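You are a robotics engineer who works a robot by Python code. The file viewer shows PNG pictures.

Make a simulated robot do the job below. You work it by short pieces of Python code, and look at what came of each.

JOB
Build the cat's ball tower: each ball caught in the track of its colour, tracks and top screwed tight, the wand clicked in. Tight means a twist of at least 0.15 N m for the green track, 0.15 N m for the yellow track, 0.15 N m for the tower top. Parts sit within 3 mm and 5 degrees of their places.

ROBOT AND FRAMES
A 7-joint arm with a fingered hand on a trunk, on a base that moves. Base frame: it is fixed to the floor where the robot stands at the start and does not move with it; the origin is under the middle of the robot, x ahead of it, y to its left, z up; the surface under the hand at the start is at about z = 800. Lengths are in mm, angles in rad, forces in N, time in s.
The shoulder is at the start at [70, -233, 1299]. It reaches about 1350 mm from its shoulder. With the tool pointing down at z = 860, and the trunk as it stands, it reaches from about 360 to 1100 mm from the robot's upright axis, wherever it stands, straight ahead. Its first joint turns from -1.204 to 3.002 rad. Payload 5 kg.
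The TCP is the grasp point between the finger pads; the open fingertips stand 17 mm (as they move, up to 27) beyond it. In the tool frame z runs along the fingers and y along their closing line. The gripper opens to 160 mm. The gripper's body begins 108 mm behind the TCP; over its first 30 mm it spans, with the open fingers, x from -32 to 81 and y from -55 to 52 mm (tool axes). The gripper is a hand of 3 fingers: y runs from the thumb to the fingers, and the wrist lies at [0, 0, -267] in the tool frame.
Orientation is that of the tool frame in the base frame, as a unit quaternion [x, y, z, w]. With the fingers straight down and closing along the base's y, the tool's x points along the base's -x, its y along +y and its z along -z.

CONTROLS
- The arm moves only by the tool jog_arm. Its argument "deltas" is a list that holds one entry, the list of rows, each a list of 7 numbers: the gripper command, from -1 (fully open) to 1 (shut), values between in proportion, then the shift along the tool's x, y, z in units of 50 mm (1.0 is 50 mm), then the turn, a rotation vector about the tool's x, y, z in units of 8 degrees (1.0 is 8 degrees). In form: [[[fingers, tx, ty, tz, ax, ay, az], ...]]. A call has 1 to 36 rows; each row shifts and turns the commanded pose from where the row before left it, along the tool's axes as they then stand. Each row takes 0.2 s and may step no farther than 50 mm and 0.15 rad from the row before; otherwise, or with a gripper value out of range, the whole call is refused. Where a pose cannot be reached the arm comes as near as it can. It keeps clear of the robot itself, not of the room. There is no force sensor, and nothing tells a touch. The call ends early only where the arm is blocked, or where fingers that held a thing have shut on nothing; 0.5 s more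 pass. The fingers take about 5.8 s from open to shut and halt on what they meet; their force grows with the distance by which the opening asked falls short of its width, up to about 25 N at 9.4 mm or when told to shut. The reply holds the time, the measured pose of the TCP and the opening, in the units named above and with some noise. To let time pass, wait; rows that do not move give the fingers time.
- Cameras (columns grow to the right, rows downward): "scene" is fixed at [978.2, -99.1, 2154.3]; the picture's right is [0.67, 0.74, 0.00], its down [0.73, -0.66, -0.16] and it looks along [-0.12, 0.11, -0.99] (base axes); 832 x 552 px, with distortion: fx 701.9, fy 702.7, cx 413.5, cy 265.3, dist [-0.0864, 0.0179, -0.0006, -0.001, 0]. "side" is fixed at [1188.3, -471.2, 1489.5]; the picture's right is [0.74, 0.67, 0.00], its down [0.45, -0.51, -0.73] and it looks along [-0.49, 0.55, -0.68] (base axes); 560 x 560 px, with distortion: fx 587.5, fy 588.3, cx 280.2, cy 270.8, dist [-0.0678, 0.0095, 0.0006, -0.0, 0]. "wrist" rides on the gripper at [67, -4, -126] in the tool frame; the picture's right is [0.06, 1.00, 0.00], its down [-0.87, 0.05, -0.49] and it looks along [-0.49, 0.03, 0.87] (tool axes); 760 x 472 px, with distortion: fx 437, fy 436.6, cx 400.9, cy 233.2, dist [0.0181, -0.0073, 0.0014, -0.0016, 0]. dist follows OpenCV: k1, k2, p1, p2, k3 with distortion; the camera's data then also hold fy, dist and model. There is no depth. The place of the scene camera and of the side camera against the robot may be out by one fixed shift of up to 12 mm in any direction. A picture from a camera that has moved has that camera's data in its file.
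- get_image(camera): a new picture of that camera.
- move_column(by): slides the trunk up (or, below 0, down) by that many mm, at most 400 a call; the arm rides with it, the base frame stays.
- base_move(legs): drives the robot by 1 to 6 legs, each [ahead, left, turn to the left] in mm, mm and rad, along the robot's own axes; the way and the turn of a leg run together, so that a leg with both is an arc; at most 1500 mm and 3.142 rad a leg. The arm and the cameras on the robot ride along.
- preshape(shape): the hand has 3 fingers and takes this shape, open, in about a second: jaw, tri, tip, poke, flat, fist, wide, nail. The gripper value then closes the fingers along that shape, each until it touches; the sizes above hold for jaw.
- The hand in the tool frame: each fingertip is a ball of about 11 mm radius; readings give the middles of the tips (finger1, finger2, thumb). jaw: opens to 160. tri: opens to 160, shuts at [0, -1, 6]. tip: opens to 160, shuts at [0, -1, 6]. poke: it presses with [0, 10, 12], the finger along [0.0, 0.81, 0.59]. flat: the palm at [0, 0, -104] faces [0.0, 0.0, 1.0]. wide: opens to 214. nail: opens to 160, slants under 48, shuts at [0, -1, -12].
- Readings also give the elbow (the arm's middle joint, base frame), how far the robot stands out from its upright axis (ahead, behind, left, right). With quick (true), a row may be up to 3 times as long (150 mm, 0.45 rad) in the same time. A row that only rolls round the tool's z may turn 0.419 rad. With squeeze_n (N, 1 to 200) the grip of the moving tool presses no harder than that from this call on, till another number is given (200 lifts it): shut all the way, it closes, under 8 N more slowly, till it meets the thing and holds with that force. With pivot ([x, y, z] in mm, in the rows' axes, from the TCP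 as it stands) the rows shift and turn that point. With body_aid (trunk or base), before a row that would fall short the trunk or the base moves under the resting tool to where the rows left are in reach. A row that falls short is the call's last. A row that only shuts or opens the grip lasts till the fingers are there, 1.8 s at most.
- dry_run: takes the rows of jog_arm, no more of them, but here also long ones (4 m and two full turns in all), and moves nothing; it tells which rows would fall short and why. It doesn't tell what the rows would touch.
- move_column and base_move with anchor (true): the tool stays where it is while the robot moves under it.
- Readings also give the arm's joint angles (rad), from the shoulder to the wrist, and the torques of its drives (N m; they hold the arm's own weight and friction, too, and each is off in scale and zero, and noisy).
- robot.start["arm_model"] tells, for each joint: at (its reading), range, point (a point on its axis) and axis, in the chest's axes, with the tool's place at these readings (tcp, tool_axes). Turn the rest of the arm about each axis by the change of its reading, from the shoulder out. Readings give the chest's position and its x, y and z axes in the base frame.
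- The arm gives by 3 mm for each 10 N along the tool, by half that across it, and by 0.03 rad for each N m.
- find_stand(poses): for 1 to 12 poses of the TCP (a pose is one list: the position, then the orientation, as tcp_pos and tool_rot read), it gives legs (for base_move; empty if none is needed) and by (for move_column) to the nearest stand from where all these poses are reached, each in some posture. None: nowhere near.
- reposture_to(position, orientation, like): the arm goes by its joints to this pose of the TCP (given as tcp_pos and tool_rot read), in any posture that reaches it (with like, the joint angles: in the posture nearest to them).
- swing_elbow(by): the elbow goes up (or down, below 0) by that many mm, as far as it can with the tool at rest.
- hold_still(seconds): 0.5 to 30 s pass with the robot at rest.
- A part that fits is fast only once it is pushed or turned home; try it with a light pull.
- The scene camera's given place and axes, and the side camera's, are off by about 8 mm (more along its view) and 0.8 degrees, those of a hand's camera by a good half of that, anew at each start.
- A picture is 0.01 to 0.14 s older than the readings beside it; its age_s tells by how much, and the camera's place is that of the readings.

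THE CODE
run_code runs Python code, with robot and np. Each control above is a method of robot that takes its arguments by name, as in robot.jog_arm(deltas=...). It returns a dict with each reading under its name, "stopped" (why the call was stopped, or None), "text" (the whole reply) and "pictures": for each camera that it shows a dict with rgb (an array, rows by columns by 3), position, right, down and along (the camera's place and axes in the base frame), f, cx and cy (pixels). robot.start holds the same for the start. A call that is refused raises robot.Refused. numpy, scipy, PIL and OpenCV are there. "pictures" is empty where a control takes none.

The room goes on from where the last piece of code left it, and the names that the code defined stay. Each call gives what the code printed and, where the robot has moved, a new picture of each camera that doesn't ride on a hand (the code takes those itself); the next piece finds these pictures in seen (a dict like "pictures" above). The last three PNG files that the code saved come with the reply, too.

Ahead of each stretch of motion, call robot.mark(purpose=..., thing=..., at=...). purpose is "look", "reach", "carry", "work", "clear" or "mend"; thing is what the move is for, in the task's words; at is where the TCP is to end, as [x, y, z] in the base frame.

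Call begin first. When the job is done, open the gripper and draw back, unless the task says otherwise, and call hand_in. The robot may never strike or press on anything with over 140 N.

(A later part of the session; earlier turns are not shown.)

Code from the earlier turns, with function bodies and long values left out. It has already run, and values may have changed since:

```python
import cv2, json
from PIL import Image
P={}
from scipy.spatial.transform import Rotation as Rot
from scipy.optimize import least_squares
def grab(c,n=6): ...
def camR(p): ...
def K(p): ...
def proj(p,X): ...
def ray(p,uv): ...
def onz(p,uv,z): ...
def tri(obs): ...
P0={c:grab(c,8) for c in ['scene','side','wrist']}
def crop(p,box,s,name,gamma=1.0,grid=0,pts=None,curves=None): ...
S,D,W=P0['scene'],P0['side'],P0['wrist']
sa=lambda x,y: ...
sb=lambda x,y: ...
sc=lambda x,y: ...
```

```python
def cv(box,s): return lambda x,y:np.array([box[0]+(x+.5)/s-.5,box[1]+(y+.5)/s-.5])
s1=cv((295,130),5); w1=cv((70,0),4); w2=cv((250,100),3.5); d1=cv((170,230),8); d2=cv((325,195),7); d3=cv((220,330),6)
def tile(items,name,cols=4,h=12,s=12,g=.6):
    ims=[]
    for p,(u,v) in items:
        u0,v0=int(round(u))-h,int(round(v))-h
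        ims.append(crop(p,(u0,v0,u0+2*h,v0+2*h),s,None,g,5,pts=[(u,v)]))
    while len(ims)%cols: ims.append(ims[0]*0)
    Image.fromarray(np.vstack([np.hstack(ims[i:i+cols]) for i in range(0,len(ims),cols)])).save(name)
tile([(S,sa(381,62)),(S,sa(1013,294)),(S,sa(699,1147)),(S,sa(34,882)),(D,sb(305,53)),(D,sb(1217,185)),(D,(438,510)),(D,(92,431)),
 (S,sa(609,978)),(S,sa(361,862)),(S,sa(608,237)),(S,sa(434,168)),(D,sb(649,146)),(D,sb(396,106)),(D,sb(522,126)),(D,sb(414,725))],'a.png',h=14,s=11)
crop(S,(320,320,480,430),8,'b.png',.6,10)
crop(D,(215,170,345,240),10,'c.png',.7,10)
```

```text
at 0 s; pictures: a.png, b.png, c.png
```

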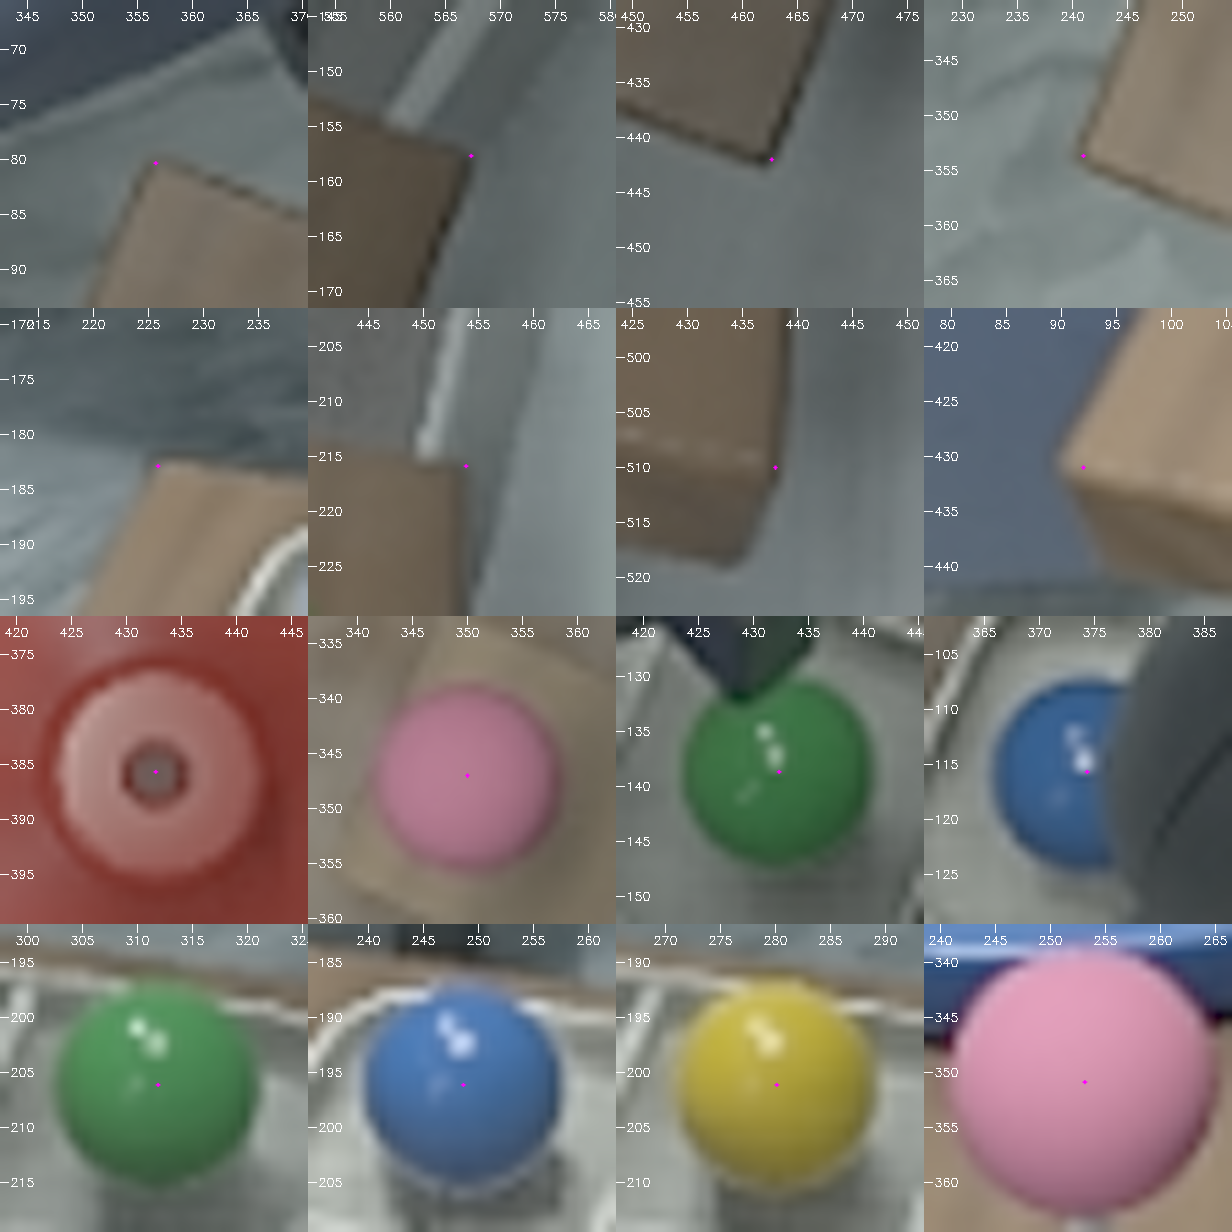

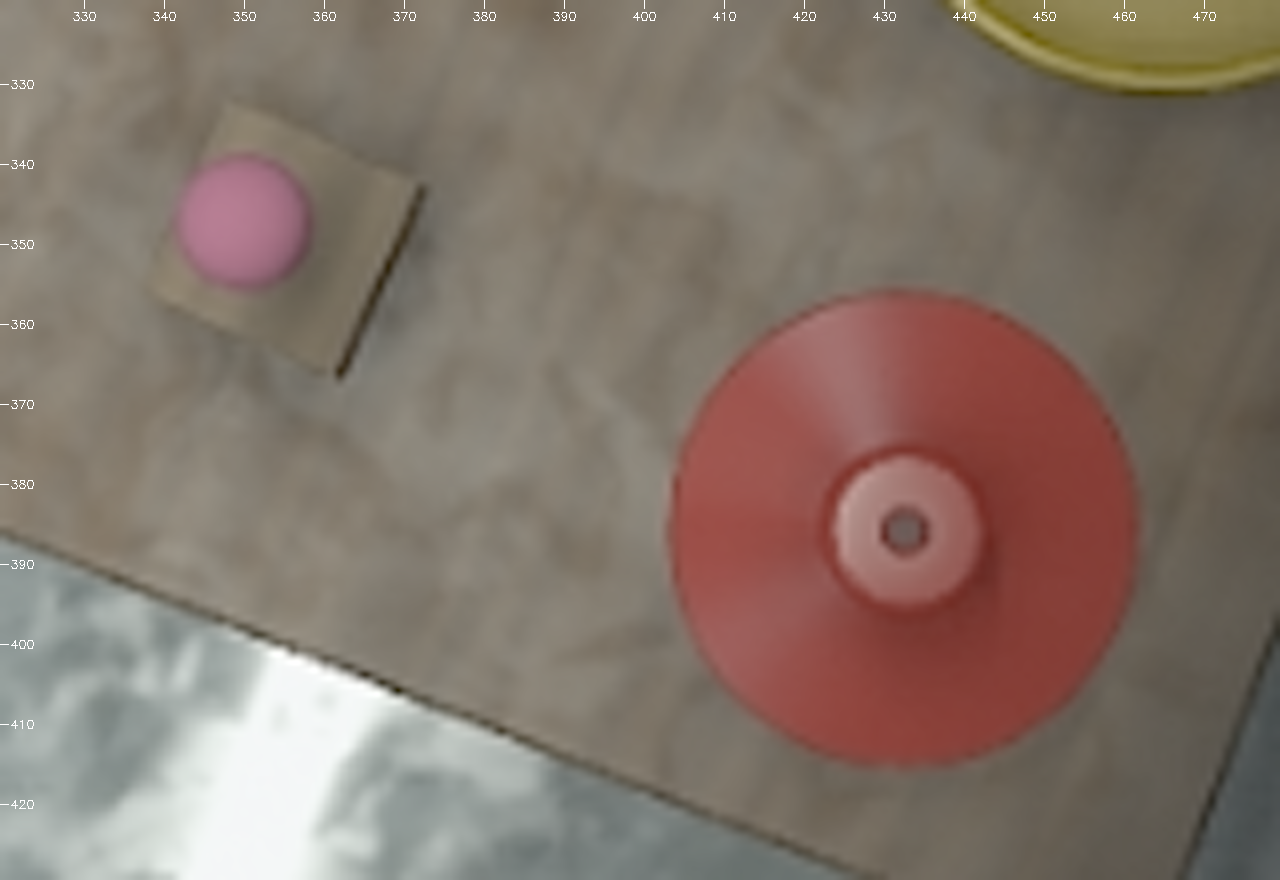

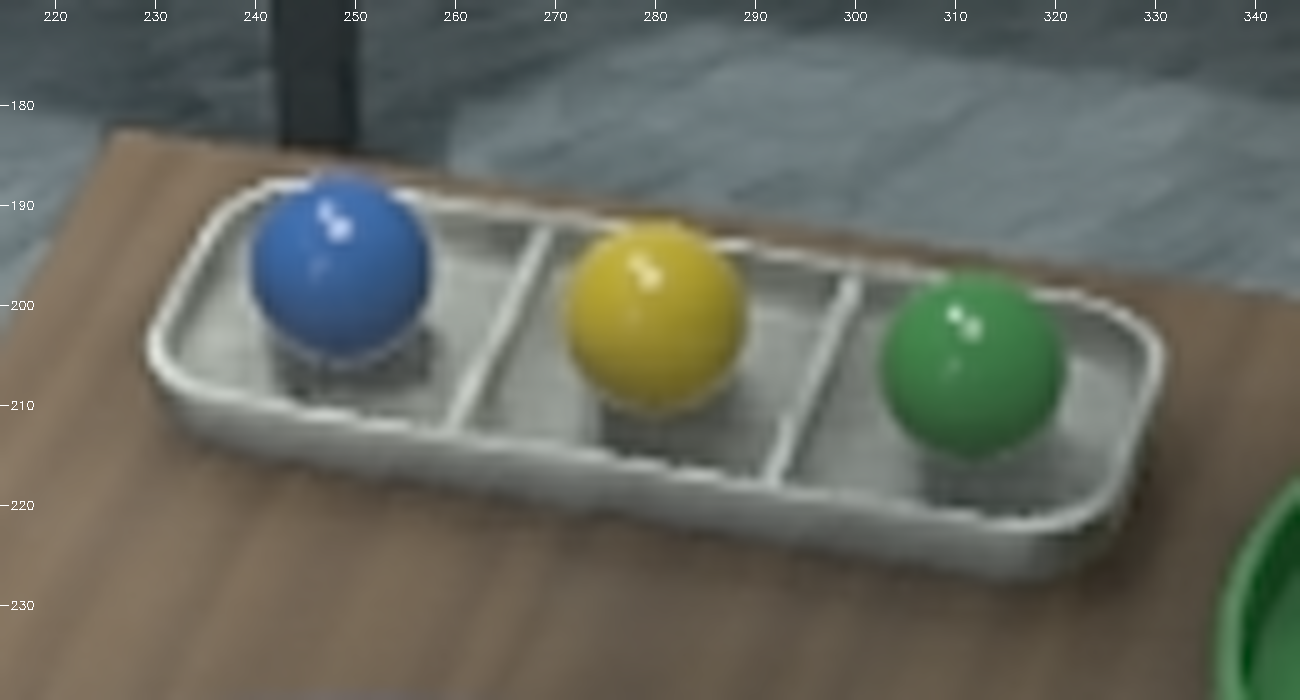

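```python
from scipy.ndimage import map_coordinates, gaussian_filter1d
PAR={};PRI={}
def par(n,v,s): 
    PAR[n]=np.atleast_1d(np.array(v,float)).copy(); PRI[n]=(PAR[n].copy(),np.broadcast_to(np.array(s,float),PAR[n].shape).copy())
par('scene',np.zeros(6),[8,8,10,.01,.01,.01]); par('side',np.zeros(6),[8,8,10,.01,.01,.01]); par('wrist',np.zeros(6),[2.5,2.5,3.5,.005,.005,.005])
V={}
def addview(n,p,cam):
    p['cam']=cam; p['name']=n; V[n]=p
    if cam=='wrist': par('v_'+n,np.zeros(6),[.4,.4,.4,.0015,.0015,.0015])
def corr(p,Q=None,cam=None):
    Q=Q or PAR; c=Q[cam or p['cam']]; R=camR(p); q=dict(p)
    pos=p['position']+R@c[:3]; R=R@Rot.from_rotvec(c[3:]).as_matrix()
    k='v_'+p.get('name','')
    if k in Q: pos=pos+R@Q[k][:3]; R=R@Rot.from_rotvec(Q[k][3:]).as_matrix()
    q['position']=pos; q['right'],q['down'],q['along']=R.T
    return q
addview('S',S,'scene');addview('D',D,'side');addview('W',W,'wrist')
OBS={}
def opt(name,view,fn,uv,s=.4): OBS[(name,view)]=('pt',view,fn,np.array(uv,float),s)
def res_circle(c,C,r,uv,n=(0,0,1.)):
    n=np.array(n,float); d=ray(c,uv); t=((C-c['position'])@n)/(d@n); X=c['position']+d*t[:,None]
    e=X-C; e/=np.linalg.norm(e,axis=1)[:,None]; Y=C+r*e; tt=np.cross(n,e)
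    a=proj(c,Y); b=proj(c,Y+.1*tt)-a; b/=np.linalg.norm(b,axis=1)[:,None]
    return (uv-a)[:,0]*b[:,1]-(uv-a)[:,1]*b[:,0]
def res_sphere(c,C,r,uv):
    d=ray(c,uv); v=C-c['position']; L=np.linalg.norm(v)
    return (np.arccos(np.clip(d@v/L,-1,1))-np.arcsin(r/L))*c['f']
def resid(Q,split=False):
    cams={n:corr(V[n],Q) for n in {o[1] for o in OBS.values()}}; out={}
    for k,(t,v,fn,uv,s) in OBS.items():
        if t=='pt': out[k]=(proj(cams[v],fn(Q))[0]-uv)/s
        elif t=='circ': C,r=fn(Q); out[k]=res_circle(cams[v],C,r,uv)/s
        elif t=='sph': C,r=fn(Q); out[k]=res_sphere(cams[v],C,r,uv)/s
    if split: return out
    return np.concatenate(list(out.values())+[(Q[n]-PRI[n][0])/PRI[n][1] for n in Q])
def solve(show=True):
    ns=list(PAR); ix=np.cumsum([0]+[len(PAR[n]) for n in ns])
    un=lambda x:{n:x[ix[i]:ix[i+1]] for i,n in enumerate(ns)}
    sc=np.concatenate([np.minimum(PRI[n][1],5) for n in ns])
    x=np.concatenate([PAR[n] for n in ns])
    for it in range(4):
        r0=resid(un(x)); J=np.array([(resid(un(x+np.eye(len(x))[i]*sc[i]*1e-3))-r0)/(sc[i]*1e-3) for i in range(len(x))]).T
        dx=np.linalg.lstsq(J*sc,-r0,rcond=None)[0]; x=x+dx*sc
        if np.abs(dx).max()<.01: break
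    sd=un(np.sqrt(np.diag(np.linalg.inv(J.T@J)))); PAR.update(un(x))
    if show:
        for n in ns:
            m=np.array([1,1,1,1000,1000,1000]) if len(PAR[n])==6 else 1
            print(n,PAR[n]*m,'+-',sd[n]*m)
        print({k:round(float(np.sqrt(np.mean(v**2))*OBS[k][4]),2) for k,v in resid(PAR,True).items()})
par('zt',800,4)
for n,v in dict(c1=(442,212),c2=(852,417),c3=(1123,-111),c4=(715,-318),B=(697,9),G=(801,267),Y=(913,87),R=(1005,-80),Wd=(859,-147),gb=(643,241),bb=(530,187),yb=(586,214)).items(): par(n,v,100)
par('hs',55,30);par('hsB',55,30);par('hR',40,30);par('hW',120,30);par('hb',18,10)
P3=lambda n,h=None:(lambda Q:np.r_[Q[n],Q['zt'][0]+(Q[h][0] if h else 0)])
for n,a,b in [('c1',(356.2,79.4),(225.6,182.0)),('c2',(567.7,157.5),(453.9,215.5)),('c3',(462.8,443),(438.6,510)),('c4',(240,354.3),(89.8,430.7))]:
    opt(n,'S',P3(n),a,.6);opt(n,'D',P3(n),b,.6)
opt('B','S',P3('B','hsB'),s1(327,506));opt('B','D',P3('B','hsB'),d1(617,305));opt('B','W',P3('B','hsB'),w1(579,411))
opt('G','S',P3('G','hs'),s1(1016,269));opt('G','D',P3('G','hs'),d2(477,175));opt('G','W',P3('G','hs'),w2(966,492))
opt('Y','S',P3('Y','hs'),s1(861,798));opt('Y','D',P3('Y','hs'),d2(453,785));opt('Y','W',P3('Y','hs'),w2(264,793))
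opt('R','S',P3('R','hR'),(432.6,385.9));opt('R','D',P3('R','hR'),d3(929,565))
opt('Wd','S',P3('Wd','hW'),(349.9,347.3));opt('Wd','D',P3('Wd','hW'),(252.9,350.8))
opt('gb','S',P3('gb','hb'),(432.2,138.6));opt('gb','D',P3('gb','hb'),(311.7,206.1));opt('gb','W',P3('gb','hb'),sc(887,69),1)
opt('bb','S',P3('bb','hb'),(374.4,116));opt('bb','D',P3('bb','hb'),(248.5,196.1));opt('yb','D',P3('yb','hb'),(280,201.2))
solve()
```

```text
scene [  1.1   -4.77  -0.06   2.32  -6.36 -16.12] +- [6.07 6.14 7.2  4.7  4.71 4.6 ]
side [-1.66  3.46  4.61  3.06  9.97  7.21] +- [4.23 3.96 5.72 3.09 3.84 4.24]
wrist [-0.31  0.78 -1.21 -1.5  -2.24 -0.16] +- [2.4  2.34 2.8  4.44 4.55 4.  ]
v_W [-0.01  0.02 -0.02 -0.13 -0.2  -0.01] +- [0.4  0.4  0.4  1.49 1.49 1.48]
zt [798.58] +- [3.19]
c1 [435.42 216.  ] +- [3.92 3.78]
c2 [845.43 427.78] +- [3.68 4.14]
c3 [1121.63 -106.07] +- [4.19 3.65]
c4 [ 713.92 -318.2 ] +- [3.86 3.96]
B [695.21   9.87] +- [2.95 2.98]
G [799.93 268.51] +- [3.15 3.24]
Y [911.76  87.59] +- [3.33 3.02]
R [1003.23  -78.59] +- [3.67 3.31]
Wd [ 855.7  -144.14] +- [3.28 3.24]
gb [640.94 241.96] +- [3.15 3.28]
bb [528.96 187.05] +- [3.41 3.42]
yb [585.65 214.47] +- [3.45 3.6 ]
hs [58.26] +- [1.53]
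hsB [58.79] +- [1.62]
hR [35.66] +- [2.1]
hW [122.95] +- [2.17]
hb [23.97] +- [1.67]
{('c1', 'S'): 0.07, ('c1', 'D'): 0.08, ('c2', 'S'): 0.1, ('c2', 'D'): 0.15, ('c3', 'S'): 0.13, ('c3', 'D'): 0.09, ('c4', 'S'): 0.06, ('c4', 'D'): 0.05, ('B', 'S'): 0.18, ('B', 'D'): 0.08, ('B', 'W'): 0.03, ('G', 'S'): 0.13, ('G', 'D'): 0.07, ('G', 'W'): 0.11, ('Y', 'S'): 0.19, ('Y', 'D'): 0.12, ('Y', 'W'): 0.1, ('R', 'S'): 0.03, ('R', 'D'): 0.02, ('Wd', 'S'): 0.0, ('Wd', 'D'): 0.0, ('gb', 'S'): 0.13, ('gb', 'D'): 0.08, ('gb', 'W'): 0.46, ('bb', 'S'): 0.03, ('bb', 'D'): 0.04, ('yb', 'D'): 0.0}
at 0 s; pictures: none, as the robot has not moved
```

```python
Sc,Dc,Wc=corr(S),corr(D),corr(W); zt=PAR['zt'][0]
def fitc(n,obs):
    f=lambda x:np.concatenate([res_circle(c,np.r_[PAR[n],zt+x[1]],x[0],np.array(uv)) for c,uv in obs])
    s=least_squares(f,[30,30]); return s.x, np.abs(s.fun).max().round(2)
print('B rim top',fitc('B',[(Dc,[d1(630,92),d1(65,510),d1(1186,480),d1(560,875)])]))
print('B bottom',fitc('B',[(Dc,[d1(540,940),d1(200,820),d1(1100,750),d1(1170,620)])]))
print('B cone',fitc('B',[(Dc,[d1(620,716),d1(287,500),d1(965,470)])]))
print('B floor',fitc('B',[(Dc,[d1(620,760),d1(278,540),d1(972,510)])]))
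print('B hubtop',fitc('B',[(Dc,[d1(620,428),d1(516,360),d1(728,355)]),(Wc,[w1(600,280),w1(713,410),w1(490,370),w1(620,506)])]))
print('B hubbot',fitc('B',[(Dc,[d1(620,512),d1(513,440),d1(735,430)]),(Wc,[w1(625,254),w1(758,385)])]))
print('B stud',fitc('B',[(Dc,[d1(620,263),d1(557,305),d1(678,305)]),(Wc,[w1(575,350),w1(641,420),w1(515,400),w1(590,474)])]))
print('G rim top',fitc('G',[(Dc,[d2(420,77),d2(90,290),d2(826,340),d2(500,543)])]))
print('G bottom',fitc('G',[(Dc,[d2(500,598),d2(180,490),d2(740,530),d2(820,420),d2(100,390)])]))
print('G cone',fitc('G',[(Dc,[d2(470,433),d2(259,300),d2(650,330)]),(Wc,[w2(750,420),w2(940,244),w2(1111,380),w2(910,562)])]))
print('G hubtop',fitc('G',[(Dc,[d2(470,268),d2(383,205),d2(556,215)]),(Wc,[w2(870,470),w2(955,393),w2(1037,455)])]))
print('G hubbot',fitc('G',[(Dc,[d2(470,338),d2(375,275),d2(549,285)]),(Wc,[w2(853,435),w2(940,352)])]))
print('G stud',fitc('G',[(Dc,[d2(477,148),d2(438,175),d2(516,177)]),(Wc,[w2(930,495),w2(966,460),w2(1002,490),w2(965,524)])]))
print('Y rim top',fitc('Y',[(Dc,[d2(400,671),d2(92,900),d2(768,960),d2(480,1174)])]))
print('Y cone',fitc('Y',[(Dc,[d2(430,1027),d2(287,915),d2(561,930)]),(Wc,[w2(285,618),w2(383,695),w2(192,680)])]))
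print('Y hubtop',fitc('Y',[(Dc,[d2(445,905),d2(341,825),d2(545,835)]),(Wc,[w2(270,705),w2(198,760),w2(343,768),w2(272,821)])]))
print('Y hubbot',fitc('Y',[(Dc,[d2(435,973),d2(333,895),d2(535,905)]),(Wc,[w2(282,658),w2(351,720)])]))
print('Y stud',fitc('Y',[(Dc,[d2(453,758),d2(416,785),d2(490,787)]),(Wc,[w2(238,792),w2(264,773),w2(289,795),w2(264,814)])]))
print('R rim',fitc('R',[(Dc,[d3(890,428),d3(659,630),d3(1173,680),d3(940,877)])]))
print('R knobtop',fitc('R',[(Dc,[d3(930,642),d3(845,560),d3(1016,580),d3(925,494)])]))
print('R knobbot',fitc('R',[(Dc,[d3(925,701),d3(831,610),d3(1015,630)])]))
print('R hole',fitc('R',[(Dc,[d3(930,545),d3(906,563),d3(953,567),d3(930,586)])]))
print('W grip top',fitc('Wd',[(Dc,[d3(210,279),d3(178,305),d3(243,305),d3(210,332)])]))
print('W grip bot',fitc('Wd',[(Dc,[d3(212,421),d3(183,397),d3(241,397)])]))
print('block',tri([(Dc,d3(289,512)),(Sc,cv((320,320),8)(336,378))]),tri([(Dc,d3(351,332)),(Sc,cv((320,320),8)(421,183))]),tri([(Dc,d3(71,456)),(Sc,cv((320,320),8)(145,293))]))
print('wand ball r',12.1/587.5*np.linalg.norm(P3('Wd','hW')(PAR)-Dc['position']),'ball r',9.15/587.5*np.linalg.norm(P3('gb','hb')(PAR)-Dc['position']))
d4=cv((215,170),10)
print('tray',tri([(Dc,d4(773,487)),(Sc,s1(584,104)),(Wc,sc(787,33))]))
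for q in [(155,350),(548,222),(452,430),(855,272),(773,487),(1158,360),(1020,525),(290,185)]: print(onz(Dc,d4(*q),zt+14))
print('peg',tri([(Dc,(480,360)),(Sc,(434,456))]))
crop(S,(400,100,700,552),3,'a.png',.6,20)
crop(D,(380,0,560,560),2,'b.png',.7,20)
```

```text
B rim top (array([113.6 ,  19.08]), np.float64(0.27))
B bottom (array([114.82,   0.72]), np.float64(0.38))
B cone (array([69.11, 14.6 ]), np.float64(0.05))
B floor (array([71.3 ,  4.42]), np.float64(0.31))
B hubtop (array([21.38, 46.15]), np.float64(0.56))
B hubbot (array([22.87, 23.33]), np.float64(0.46))
B stud (array([11.57, 59.45]), np.float64(0.25))
G rim top (array([93.4 , 19.67]), np.float64(0.39))
G bottom (array([94.54,  3.94]), np.float64(0.4))
G cone (array([49.92, 15.1 ]), np.float64(0.65))
G hubtop (array([21.71, 45.33]), np.float64(0.27))
G hubbot (array([22.42, 23.43]), np.float64(0.5))
G stud (array([ 9.36, 58.73]), np.float64(0.42))
Y rim top (array([73.29, 19.65]), np.float64(0.12))
Y cone (array([29.78, 13.63]), np.float64(0.58))
Y hubtop (array([21.62, 45.27]), np.float64(0.54))
Y hubbot (array([21.71, 23.04]), np.float64(0.5))
Y stud (array([ 7.53, 58.47]), np.float64(0.32))
R rim (array([56.  ,  5.66]), np.float64(0.39))
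R knobtop (array([18.24, 35.07]), np.float64(0.37))
R knobbot (array([20.1, 15.3]), np.float64(0.92))
R hole (array([ 5.04, 35.59]), np.float64(0.15))
W grip top (array([ 4929.13, -6530.59]), np.float64(4.47))
W grip bot (array([ 6.5 , 29.09]), np.float64(0.14))
block (array([ 888.69, -155.17,  827.45]), [array([0., 0.]), array([-0., -0.])]) (array([ 867.31, -110.38,  827.61]), [array([0.1, 0. ]), array([-0.1, -0. ])]) (array([ 843.71, -176.31,  828.2 ]), [array([0.4, 0. ]), array([-0.3, -0. ])])
wand ball r 15.0324535300635 ball r 17.370064234995706
tray (array([630.01, 196.05, 814.84]), [array([-0.5,  0. ]), array([-0.3,  0.2]), array([1.5, 1.1])])
[[511.66 153.29 812.58]]
[[539.96 234.68 812.58]]
[[571.8  172.28 812.58]]
[[596.28 261.78 812.58]]
[[628.71 198.95 812.58]]
[[658.33 278.11 812.58]]
[[670.5  220.46 812.58]]
[[492.82 210.23 812.58]]
peg (array([1093.16, -142.14, 1105.03]), [array([-23.3,  -6.1]), array([11.2,  7. ])])
at 0 s; pictures: a.png, b.png
```

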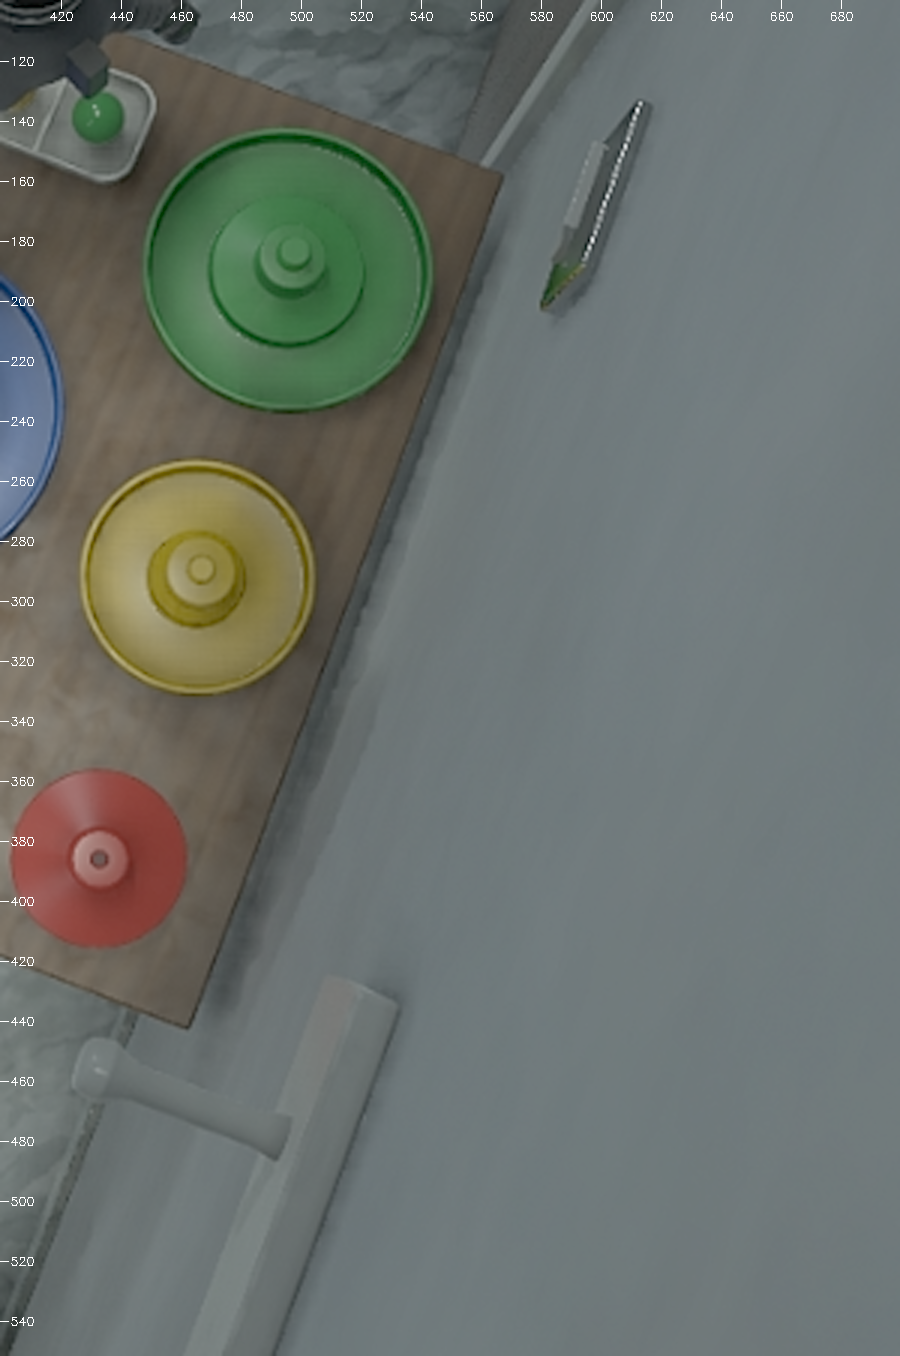

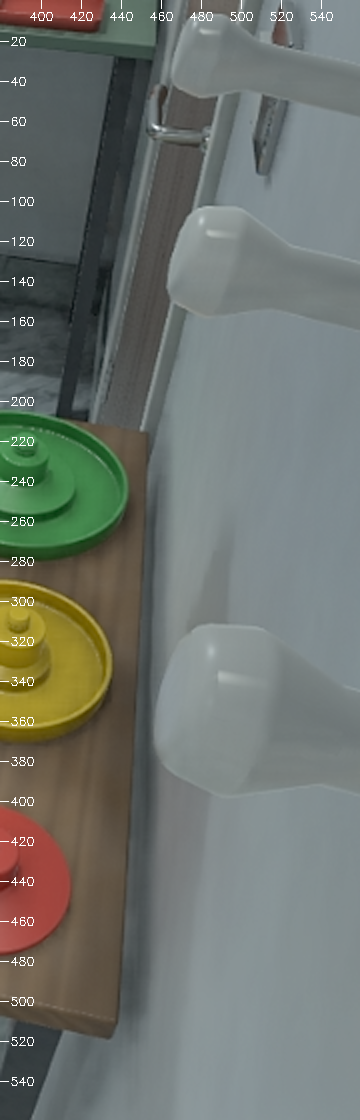

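```python
for q in [(484,27),(485,130)]: print('peg',tri([(Dc,q),(Sc,(433,456))]))
c2,c3=PAR['c2'],PAR['c3']; e=(c2-c3)/np.linalg.norm(c2-c3); nw=np.array([e[1],-e[0]]); print('wall dir',e,nw,np.degrees(np.arctan2(nw[1],nw[0])), 'edge',c2@nw)
for n in ['B','G','Y','R','Wd','gb']: print(n,c2@nw-PAR[n]@nw)
x=onz(Sc,(432,470),80)[0]; print('skirting',x,x[:2]@nw)
x=tri([(Dc,(509,87)),(Sc,(580,203))]);print('switch',x,x[0][:2]@nw)
AM=robot.start['arm_model']
def fk(q,chest=None,pts=False):
    R=np.eye(3);t=np.zeros(3);Ps=[];As=[]
    for i in range(7):
        a=np.array(AM['axis'][i]);a=a/np.linalg.norm(a);p=np.array(AM['point'][i])
        Ps.append(R@p+t);As.append(R@a)
        Ri=Rot.from_rotvec(a*(q[i]-AM['at'][i])).as_matrix()
        t=t+R@(p-Ri@p);R=R@Ri
    cp,ca=chest or (robot.start['chest position'],robot.start['chest axes']); ca=np.array(ca).T
    pos=ca@(R@np.array(AM['tcp'])+t)+cp; Rt=ca@R@np.array(AM['tool_axes']).T
    if pts: return pos,Rt,np.array(Ps)@ca.T+cp,np.array(As)@ca.T
    return pos,Rt
print(fk(robot.start['joint angles'],pts=True))
print(onz(Dc,d3(210,305),zt+56),onz(Dc,d3(210,305),zt+58))
print(robot.start['text'])
```

```text
peg (array([1049.94, -135.75, 1360.93]), [array([-0.1, -0. ]), array([0., 0.])])
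peg (array([1060.6 , -137.03, 1298.66]), [array([-8.4, -1. ]), array([3.9, 2. ])])
wall dir [-0.46  0.89] [0.89 0.46] 27.355629196415304 edge 947.4587446079115
B 325.45462654659934
G 113.59955430393939
Y 97.41105668391037
R 92.52718343012225
Wd 253.68433841217848
gb 267.01323497564533
skirting [1197.71 -229.7    80.  ] 958.2254276897754
switch (array([ 941.76,  256.84, 1152.75]), [array([0.2, 0. ]), array([-0.1, -0.1])]) 954.4654482008339
(array([ 672.18,  150.94, 1070.93]), array([[-1., -0.,  0.],
       [-0.,  1., -0.],
       [-0., -0., -1.]]), array([[  69.71, -144.9 , 1300.08],
       [  69.71, -232.8 , 1300.05],
       [ 222.43, -252.8 , 1368.24],
       [ 586.59, -263.3 , 1520.61],
       [ 636.96,  148.74, 1425.42],
       [ 671.11,  150.92, 1337.64],
       [ 671.35,  150.93, 1282.64]]), array([[ 0.  , -1.  ,  0.  ],
       [ 0.41,  0.  , -0.91],
       [ 0.91, -0.12,  0.41],
       [-0.37,  0.25,  0.9 ],
       [ 0.93,  0.06,  0.36],
       [-0.07,  1.  , -0.  ],
       [ 0.  , -0.  , -1.  ]]))
[[ 852.31 -140.29  854.58]] [[ 853.37 -141.35  856.58]]
time: 0.0
tcp_pos: [677.8, 150.4, 1066.6]
tool_rot: [0.0, 1.0, 0.0, 0.0]
finger_gap: 159.7
shape: jaw
fingertips: [[15.0, 90.9, 7.1], [-14.9, 89.9, 7.8], [0.6, -91.9, 5.1]]
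joint angles: [1.991, 0.119, -1.827, 1.758, -1.292, 0.368, 1.637]
joint torques: [46.17, 1.87, 14.43, -6.81, 0.43, 0.01, 0.31]
elbow: [587.0, -262.5, 1522.0]
trunk travel left (down, up): [-689.0, 251.0]
robot x, y, heading: [0.3, 0.1, -0.003]
stands out: [729.0, 280.0, 280.0, 341.0]
chest position: [5.9, -1.5, 1299.5]
chest axes: [[1.0, 0.0, -0.0048], [0.0, 1.0, 0.0015], [0.0048, -0.0015, 1.0]]
at 0 s; pictures: none, as the robot has not moved
```

```python
R0=Rot.from_quat([0,1,0,0]).as_matrix()
def Ry(deg): return Rot.from_euler('z',deg,degrees=True).as_matrix()@R0
CMD=dict(p=np.array(robot.start['tcp_pos'],float),yaw=0.,gap=160.)
LOG=[robot.start]
gv=lambda gap:float(np.clip(1-gap/80,-1,1))
def yawof(r,near=None):
    M=Rot.from_quat(r['tool_rot']).as_matrix()@R0.T; y=np.degrees(np.arctan2(M[1,0]-M[0,1],M[0,0]+M[1,1]))
    near=CMD['yaw'] if near is None else near
    return y+360*np.round((near-y)/360)
def rep(r):
    Rm=Rot.from_quat(r['tool_rot']).as_matrix()
    print('t',r['time'],'stop',r['stopped'],'tcp',r['tcp_pos'],'err',np.array(r['tcp_pos'])-CMD['p'],'yaw %.2f/%.2f'%(yawof(r),CMD['yaw']),'zax(mrad)',Rm[:2,2]*1000,'gap',r['finger_gap'])
    print('  tips',r['fingertips'],'\n  q',r['joint angles'],'tq',r['joint torques'],'elbow',r['elbow'])
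def path(wps,yaw=None,gap=None,v=180,w=38,blend=40,n=None,yspan=(0,1),gfrom=0.):
    pts=[CMD['p']]+[np.array(a,float) for a in wps]; dense=[pts[0]]
    for i in range(1,len(pts)-1):
        a,b,c=pts[i-1:i+2]; la,lc=np.linalg.norm(a-b),np.linalg.norm(c-b)
        bl=blend[i-1] if hasattr(blend,'__len__') else blend
        A=b+(a-b)/la*min(bl,la*(.5 if i>1 else .95)); C=b+(c-b)/lc*min(bl,lc*(.5 if i<len(pts)-2 else .95))
        dense+=[(1-t)**2*A+2*t*(1-t)*b+t*t*C for t in np.linspace(0,1,15)]
    dense=np.array(dense+[pts[-1]]); s=np.r_[0,np.cumsum(np.linalg.norm(np.diff(dense,axis=0),axis=1))]
    yaw=CMD['yaw'] if yaw is None else yaw; gap=CMD['gap'] if gap is None else gap
    def prof(n):
        k=np.arange(n)+.5; m=min(3.,n/2); vv=np.minimum(1,np.minimum(k,n-k)/m); return np.cumsum(vv)/vv.sum()
    if n is None:
        n=2
        while np.diff(np.r_[0,prof(n)]).max()*s[-1]>v*.2 or np.diff(np.r_[0,prof(n)]).max()*abs(yaw-CMD['yaw'])/(yspan[1]-yspan[0])>w*.2: n+=1
    u=prof(n); uy=np.clip((u-yspan[0])/(yspan[1]-yspan[0]),0,1)
    return [(np.array([np.interp(a*s[-1],s,dense[:,j]) for j in range(3)]),CMD['yaw']+(yaw-CMD['yaw'])*b,gap if a>=gfrom else CMD['gap']) for a,b in zip(u,uy)]
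def torows(ps):
    p,y=CMD['p'],CMD['yaw']; rows=[]
    for q,yy,g in ps:
        d=Ry(y).T@(q-p); rows.append([gv(g),*[float(x) for x in d/50],0.,0.,float(-(yy-y)/8)]); p,y=q,yy
    return rows
def run(ps,**kw):
    r=robot.jog_arm(deltas=[torows(ps)],**kw); CMD.update(p=ps[-1][0].copy(),yaw=ps[-1][1],gap=ps[-1][2])
    r['cmd']=dict(CMD); LOG.append(r); rep(r)
    if r['stopped']: print(r['text'])
    return r
def dry(ps): print(robot.dry_run(deltas=[torows(ps)])['text'])
bb=PAR['bb']
ps=path([[*bb,960],[*bb,885]],yaw=27,gap=48,blend=70,v=90)
print(len(ps)); dry(ps)
robot.mark(purpose='reach',thing='blue ball',at=[*map(float,bb),835])
r=run(ps); print(r['text'], r['pictures'].keys())
W1=grab('wrist',8); print(W1['position'],W1['along'])
crop(W1,(0,0,760,472),1.8,'a.png',.7,40)
```

```text
17
every row is in reach
fingertips at the last pose, as now bent (base frame): [[473.0, 260.0, 879.0], [500.0, 274.0, 879.0], [569.0, 105.0, 881.0]]
t 4.4 stop None tcp [529.8, 186.0, 886.5] err [ 0.84 -1.05  1.5 ] yaw 27.07/27.00 zax(mrad) [-2.41  1.48] gap 47.4
  tips [[14.7, 33.5, 6.1], [-14.4, 34.3, 5.5], [-0.1, -36.7, 4.7]] 
  q [1.857, -0.028, -1.974, 1.988, -1.084, 0.101, 1.508] tq [42.95, 1.75, 13.97, -2.41, 0.31, 0.02, 0.35] elbow [611.5, -182.0, 1443.3]
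time: 4.4
tcp_pos: [529.8, 186.0, 886.5]
tool_rot: [-0.234, 0.972, 0.001, -0.001]
finger_gap: 47.4
shape: jaw
fingertips: [[14.7, 33.5, 6.1], [-14.4, 34.3, 5.5], [-0.1, -36.7, 4.7]]
joint angles: [1.857, -0.028, -1.974, 1.988, -1.084, 0.101, 1.508]
joint torques: [42.95, 1.75, 13.97, -2.41, 0.31, 0.02, 0.35]
elbow: [611.5, -182.0, 1443.3]
joints allow a turn about the tool's z of: [1.571, -4.712]
trunk travel left (down, up): [-689.0, 251.0]
robot x, y, heading: [0.3, 0.1, -0.003]
stands out: [707.0, 280.0, 280.0, 310.0]
chest position: [5.7, -1.6, 1298.2]
chest axes: [[1.0, 0.0, -0.0045], [0.0, 1.0, 0.001], [0.0045, -0.001, 1.0]] dict_keys([])
[ 470.9  153.8 1012.4] [ 0.42  0.25 -0.87]
at 4 s; pictures: scene, side, a.png
```

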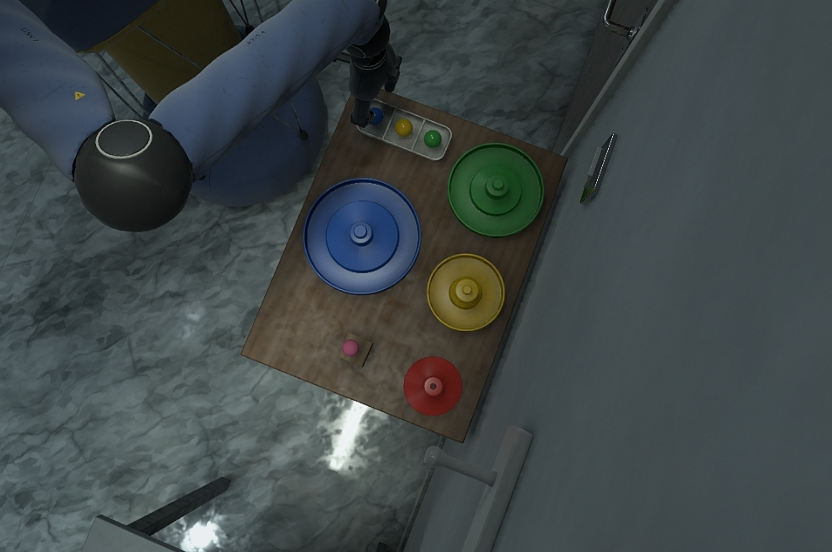

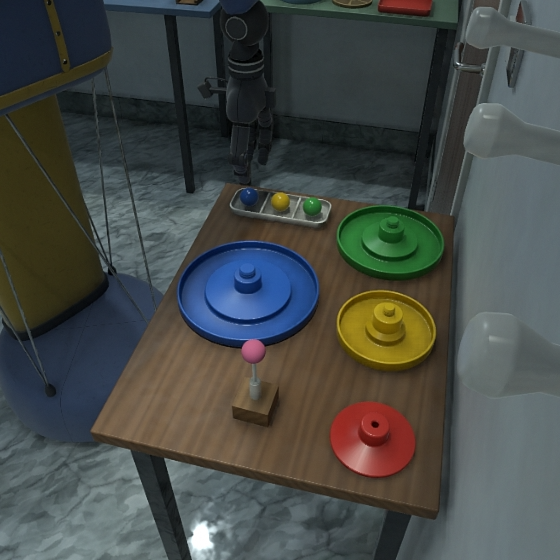

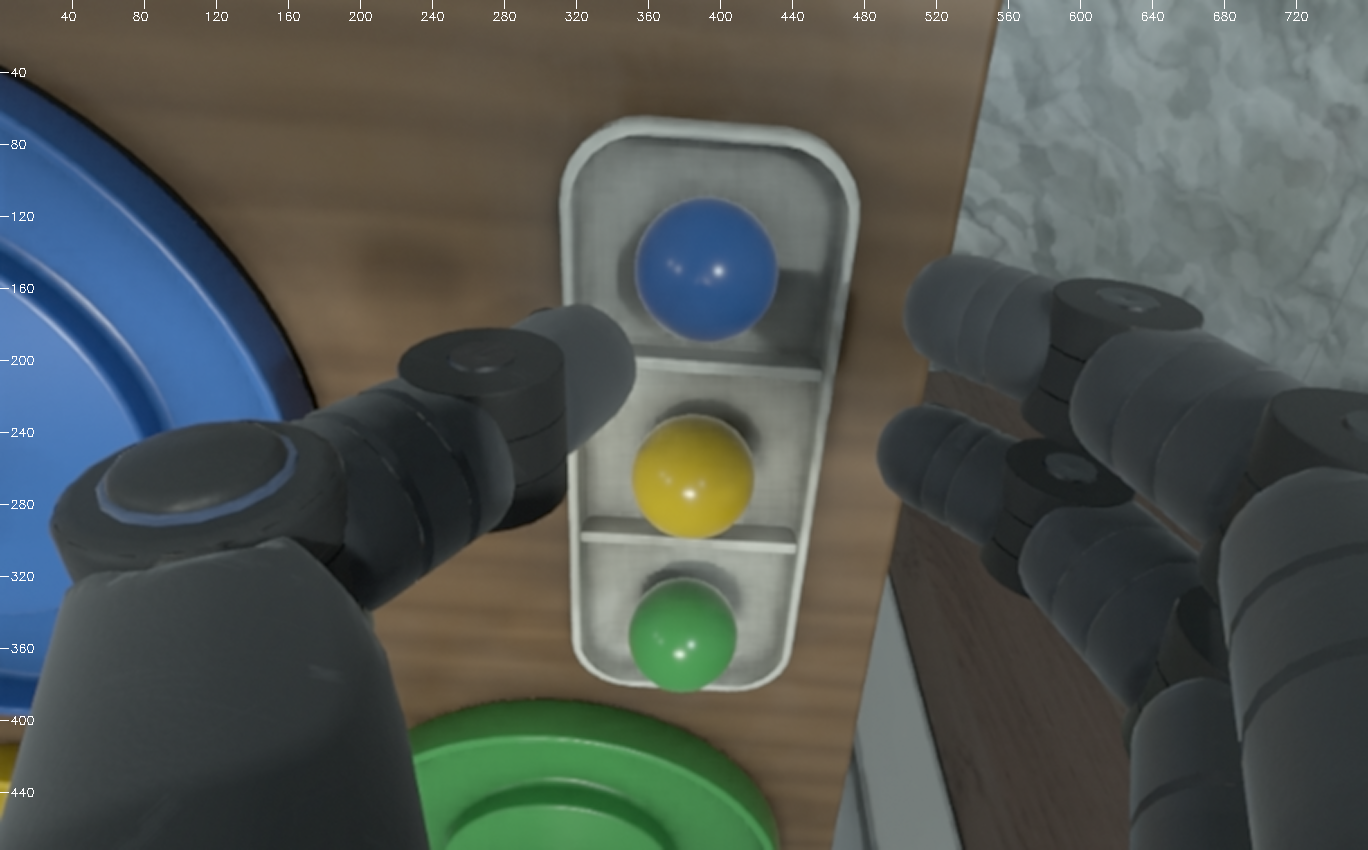

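```python
def sample(img,uv): return np.stack([map_coordinates(img[...,k],[uv[...,1],uv[...,0]],order=1,mode='nearest') for k in range(img.shape[2])],-1)
def edges(p,uv,nrm,rng=4,mode='rgb',minmag=2):
    t=np.arange(-rng,rng+.01,.2); X=uv[:,None]+t[None,:,None]*nrm[:,None]
    I=sample(np.asarray(p['rgb'],float),X)
    if mode=='ridge':
        g=-gaussian_filter1d(I.mean(-1),5,axis=1,order=2,mode='nearest')*25
    else:
        if callable(mode): g=gaussian_filter1d(mode(I),3,axis=1,order=1,mode='nearest')*-5
        else: g=np.linalg.norm(gaussian_filter1d(I,3,axis=1,order=1,mode='nearest'),axis=-1)*5
    i=g.argmax(1); H,Wd_=p['rgb'].shape[:2]
    ok=(i>1)&(i<len(t)-2)&(g.max(1)>minmag)&(uv[:,0]>rng+1)&(uv[:,1]>rng+1)&(uv[:,0]<Wd_-rng-2)&(uv[:,1]<H-rng-2)
    return (uv+t[i][:,None]*nrm)[ok]
def sph_outline(c,C,r,a=None):
    a=np.radians(np.arange(0,360,6) if a is None else a); v=C-c['position'];L=np.linalg.norm(v);v=v/L
    e1=c['right']-v*(v@c['right']);e1/=np.linalg.norm(e1);e2=np.cross(v,e1); th=np.arcsin(r/L)
    uv=proj(c,c['position']+100*(np.cos(th)*v+np.sin(th)*(np.outer(np.cos(a),e1)+np.outer(np.sin(a),e2))))
    n=uv-proj(c,C); return uv,n/np.linalg.norm(n,axis=1)[:,None]
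def fit_sphere(p,C,r,a=None,rngs=(8,4,2),mode='rgb'):
    c=corr(p); C=np.array(C,float)
    for rng in rngs:
        e=edges(p,*sph_outline(c,C,r,a),rng,mode); C0=C.copy()
        C=least_squares(lambda x:np.r_[res_sphere(c,x,r,e),(x-C0)*.03],C,loss='cauchy',f_scale=.5).x
    k=np.abs(res_sphere(c,C,r,e))<.6
    return C,e[k]
addview('W1',W1,'wrist'); W1['read']=LOG[-1]; W['read']=LOG[0]
S1=grab('scene');addview('S1',S1,'scene')
par('rb',17,2); cur=[]
for n in ['bb','yb','gb']:
    for vn in ['W1','S1','D']+(['W'] if n=='gb' else []):
        C,e=fit_sphere(V[vn],P3(n,'hb')(PAR),17,rngs=(10,4,2) if vn=='W1' else (2,1.5))
        print(n,vn,C,len(e))
        OBS[(n,vn)]=('sph',vn,(lambda n:lambda Q:(P3(n,'hb')(Q),Q['rb'][0]))(n),e,1.2) if vn[0]=='W' else ('pt',vn,P3(n,'hb'),proj(corr(V[vn]),C)[0],.25)
        if vn=='W1':cur.append(e)
solve()
def tool(p):
    return np.array(p['read']['tcp_pos']),Rot.from_quat(p['read']['tool_rot']).as_matrix()
t,Rm=tool(W1); print('cam in tool',Rm.T@(W1['position']-t), tool(W)[1].T@(W['position']-tool(W)[0]))
for i,a in [(0,np.arange(130,270,5)),(1,np.arange(130,270,5)),(2,np.arange(-90,40,5))]:
    C=t+Rm@np.array(W1['read']['fingertips'][i]); cur.append(sph_outline(corr(W1),C,11)[0])
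    C2,e=fit_sphere(W1,C,11,a); print(i,Rm.T@(C2-t),len(e))
crop(W1,(260,60,600,400),3.6,'a.png',.7,40,curves=cur)
```

```text
bb W1 [527.16 182.53 827.59] 44
bb S1 [530.59 185.98 828.21] 45
bb D [553.35 162.61 847.92] 52
yb W1 [577.86 207.76 833.08] 42
yb S1 [600.79 202.72 874.55] 60
yb D [613.53 182.86 852.83] 52
gb W1 [635.33 236.3  828.47] 56
gb S1 [654.41 228.98 875.91] 60
gb D [656.17 222.35 841.03] 55
gb W [640.39 239.04 832.7 ] 60
scene [ -0.86  -5.07   2.46  -0.23  -5.24 -20.39] +- [5.81 5.74 5.92 4.19 4.23 3.93]
side [-0.84  5.13  4.14  1.83  8.82  2.86] +- [3.83 3.63 4.63 2.88 3.37 3.53]
wrist [-1.15  3.09  0.5   1.64 -5.36 -3.31] +- [2.05 2.   2.44 3.42 3.99 3.5 ]
v_W [-0.15  0.01 -0.04 -0.04 -0.82 -0.4 ] +- [0.39 0.39 0.39 1.42 1.42 1.43]
zt [798.25] +- [2.75]
c1 [438.17 211.35] +- [2.59 2.51]
c2 [845.94 424.93] +- [3.   3.35]
c3 [1123.73 -106.75] +- [3.18 3.04]
c4 [ 717.83 -320.37] +- [2.56 2.58]
B [697.51   7.07] +- [1.88 1.94]
G [801.02 265.74] +- [2.43 2.47]
Y [913.27  85.54] +- [2.41 2.37]
R [1005.33  -79.95] +- [2.73 2.63]
Wd [ 858.01 -145.98] +- [2.36 2.3 ]
gb [642.89 238.91] +- [2.12 2.26]
bb [531.37 183.3 ] +- [1.96 2.07]
yb [586.73 210.88] +- [2.01 2.17]
hs [58.24] +- [1.4]
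hsB [58.36] +- [1.46]
hR [35.81] +- [2.03]
hW [122.49] +- [2.02]
hb [23.63] +- [1.41]
v_W1 [0.12 0.07 0.05 0.18 0.33 0.1 ] +- [0.39 0.39 0.39 1.45 1.45 1.46]
rb [17.61] +- [0.11]
{('c1', 'S'): 0.11, ('c1', 'D'): 0.15, ('c2', 'S'): 0.06, ('c2', 'D'): 0.08, ('c3', 'S'): 0.21, ('c3', 'D'): 0.14, ('c4', 'S'): 0.13, ('c4', 'D'): 0.1, ('B', 'S'): 0.19, ('B', 'D'): 0.09, ('B', 'W'): 0.03, ('G', 'S'): 0.15, ('G', 'D'): 0.07, ('G', 'W'): 0.13, ('Y', 'S'): 0.17, ('Y', 'D'): 0.14, ('Y', 'W'): 0.1, ('R', 'S'): 0.01, ('R', 'D'): 0.01, ('Wd', 'S'): 0.03, ('Wd', 'D'): 0.02, ('gb', 'S'): 0.11, ('gb', 'D'): 0.13, ('gb', 'W'): 0.22, ('bb', 'S'): 0.08, ('bb', 'D'): 0.24, ('yb', 'D'): 0.36, ('bb', 'W1'): 0.47, ('bb', 'S1'): 0.15, ('yb', 'W1'): 0.83, ('yb', 'S1'): 0.28, ('gb', 'W1'): 0.3, ('gb', 'S1'): 0.08}
cam in tool [  67.29   -1.56 -125.8 ] [  67.7   -4.5 -125.8]
0 [ 46.22  17.53 -79.01] 7
1 [  6.81  25.88 -31.78] 10
2 [  4.29 -36.15 -11.58] 9
at 4 s; pictures: a.png
```

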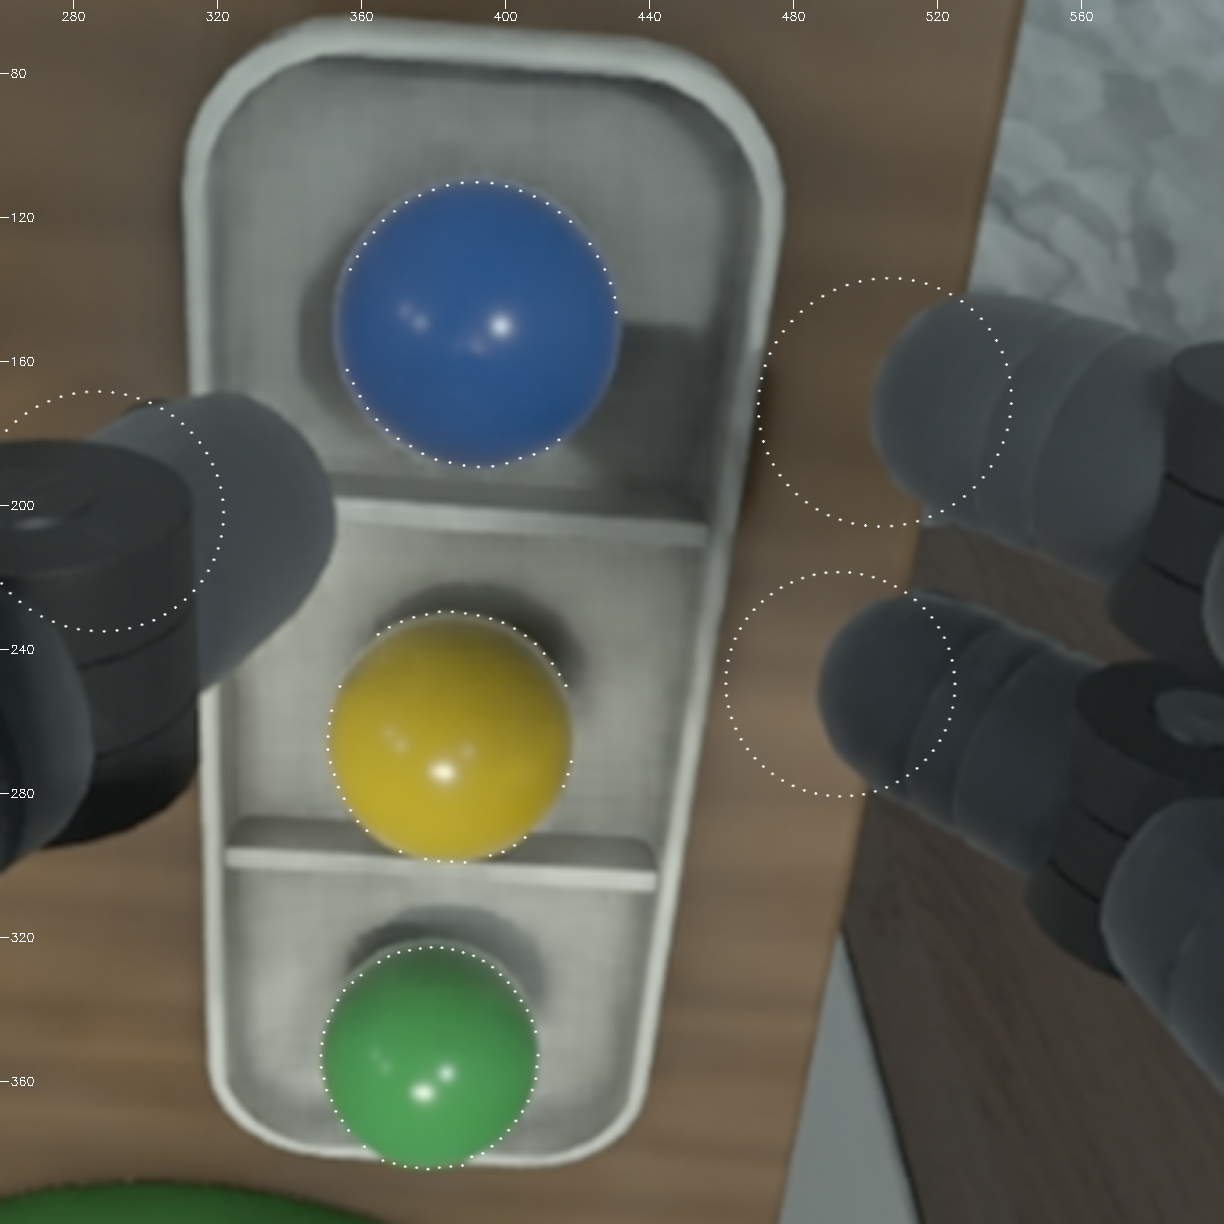

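```python
for i in range(3):
    p=robot.get_image(camera='wrist')['pictures']['wrist']; print(p['position'],p['right']*100,p['along']*100)
for i in range(2):
    r=robot.hold_still(seconds=.5); rep(r); LOG.append(r); print(r['chest position'],r['chest axes'])
    p=robot.get_image(camera='wrist')['pictures']['wrist']; print(p['position'],p['right']*100,p['along']*100)
    p['read']=r;p['cam']='wrist'; t,Rm=tool(p); print(Rm.T@(p['position']-t), proj(corr(p),fit_sphere(p,P3('bb','hb')(PAR),17.6)[0]))
print(proj(corr(W1),fit_sphere(W1,P3('bb','hb')(PAR),17.6)[0]))
```

```text
[ 470.9  153.8 1012.4] [-51.07  85.98   0.22] [ 42.02  25.18 -87.18]
[ 470.9  153.8 1012.4] [-51.07  85.98   0.22] [ 42.02  25.18 -87.18]
[ 470.9  153.8 1012.4] [-51.07  85.98   0.22] [ 42.02  25.18 -87.18]
t 4.9 stop None tcp [529.8, 186.0, 886.4] err [ 0.84 -1.05  1.4 ] yaw 27.07/27.00 zax(mrad) [-2.41  1.48] gap 47.4
  tips [[14.7, 33.5, 6.1], [-14.4, 34.3, 5.5], [-0.1, -36.7, 4.7]] 
  q [1.857, -0.028, -1.974, 1.988, -1.084, 0.101, 1.508] tq [41.4, 2.5, 13.9, -2.29, 0.45, -0.13, 0.3] elbow [611.5, -182.0, 1443.3]
[5.7, -1.6, 1298.2] [[1.0, 0.0, -0.0045], [0.0, 1.0, 0.001], [0.0045, -0.001, 1.0]]
[ 470.9  153.8 1012.4] [-51.08  85.97   0.21] [ 42.01  25.17 -87.18]
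[  67.29   -1.56 -125.9 ] [[392.47 150.51]]
t 5.4 stop None tcp [529.7, 186.0, 886.4] err [ 0.74 -1.05  1.4 ] yaw 27.07/27.00 zax(mrad) [-2.41  1.48] gap 47.4
  tips [[14.7, 33.5, 6.1], [-14.4, 34.3, 5.5], [-0.1, -36.7, 4.7]] 
  q [1.857, -0.028, -1.974, 1.988, -1.084, 0.101, 1.508] tq [42.76, 1.92, 13.84, -2.53, 0.4, -0.14, 0.27] elbow [611.5, -182.0, 1443.3]
[5.6, -1.6, 1298.2] [[1.0, 0.0, -0.0045], [0.0, 1.0, 0.001], [0.0045, -0.001, 1.0]]
[ 470.8  153.8 1012.4] [-51.08  85.97   0.21] [ 42.01  25.17 -87.18]
[  67.29   -1.56 -125.9 ] [[392.39 150.53]]
[[392.52 150.4 ]]
at 5 s; pictures: scene, side
```

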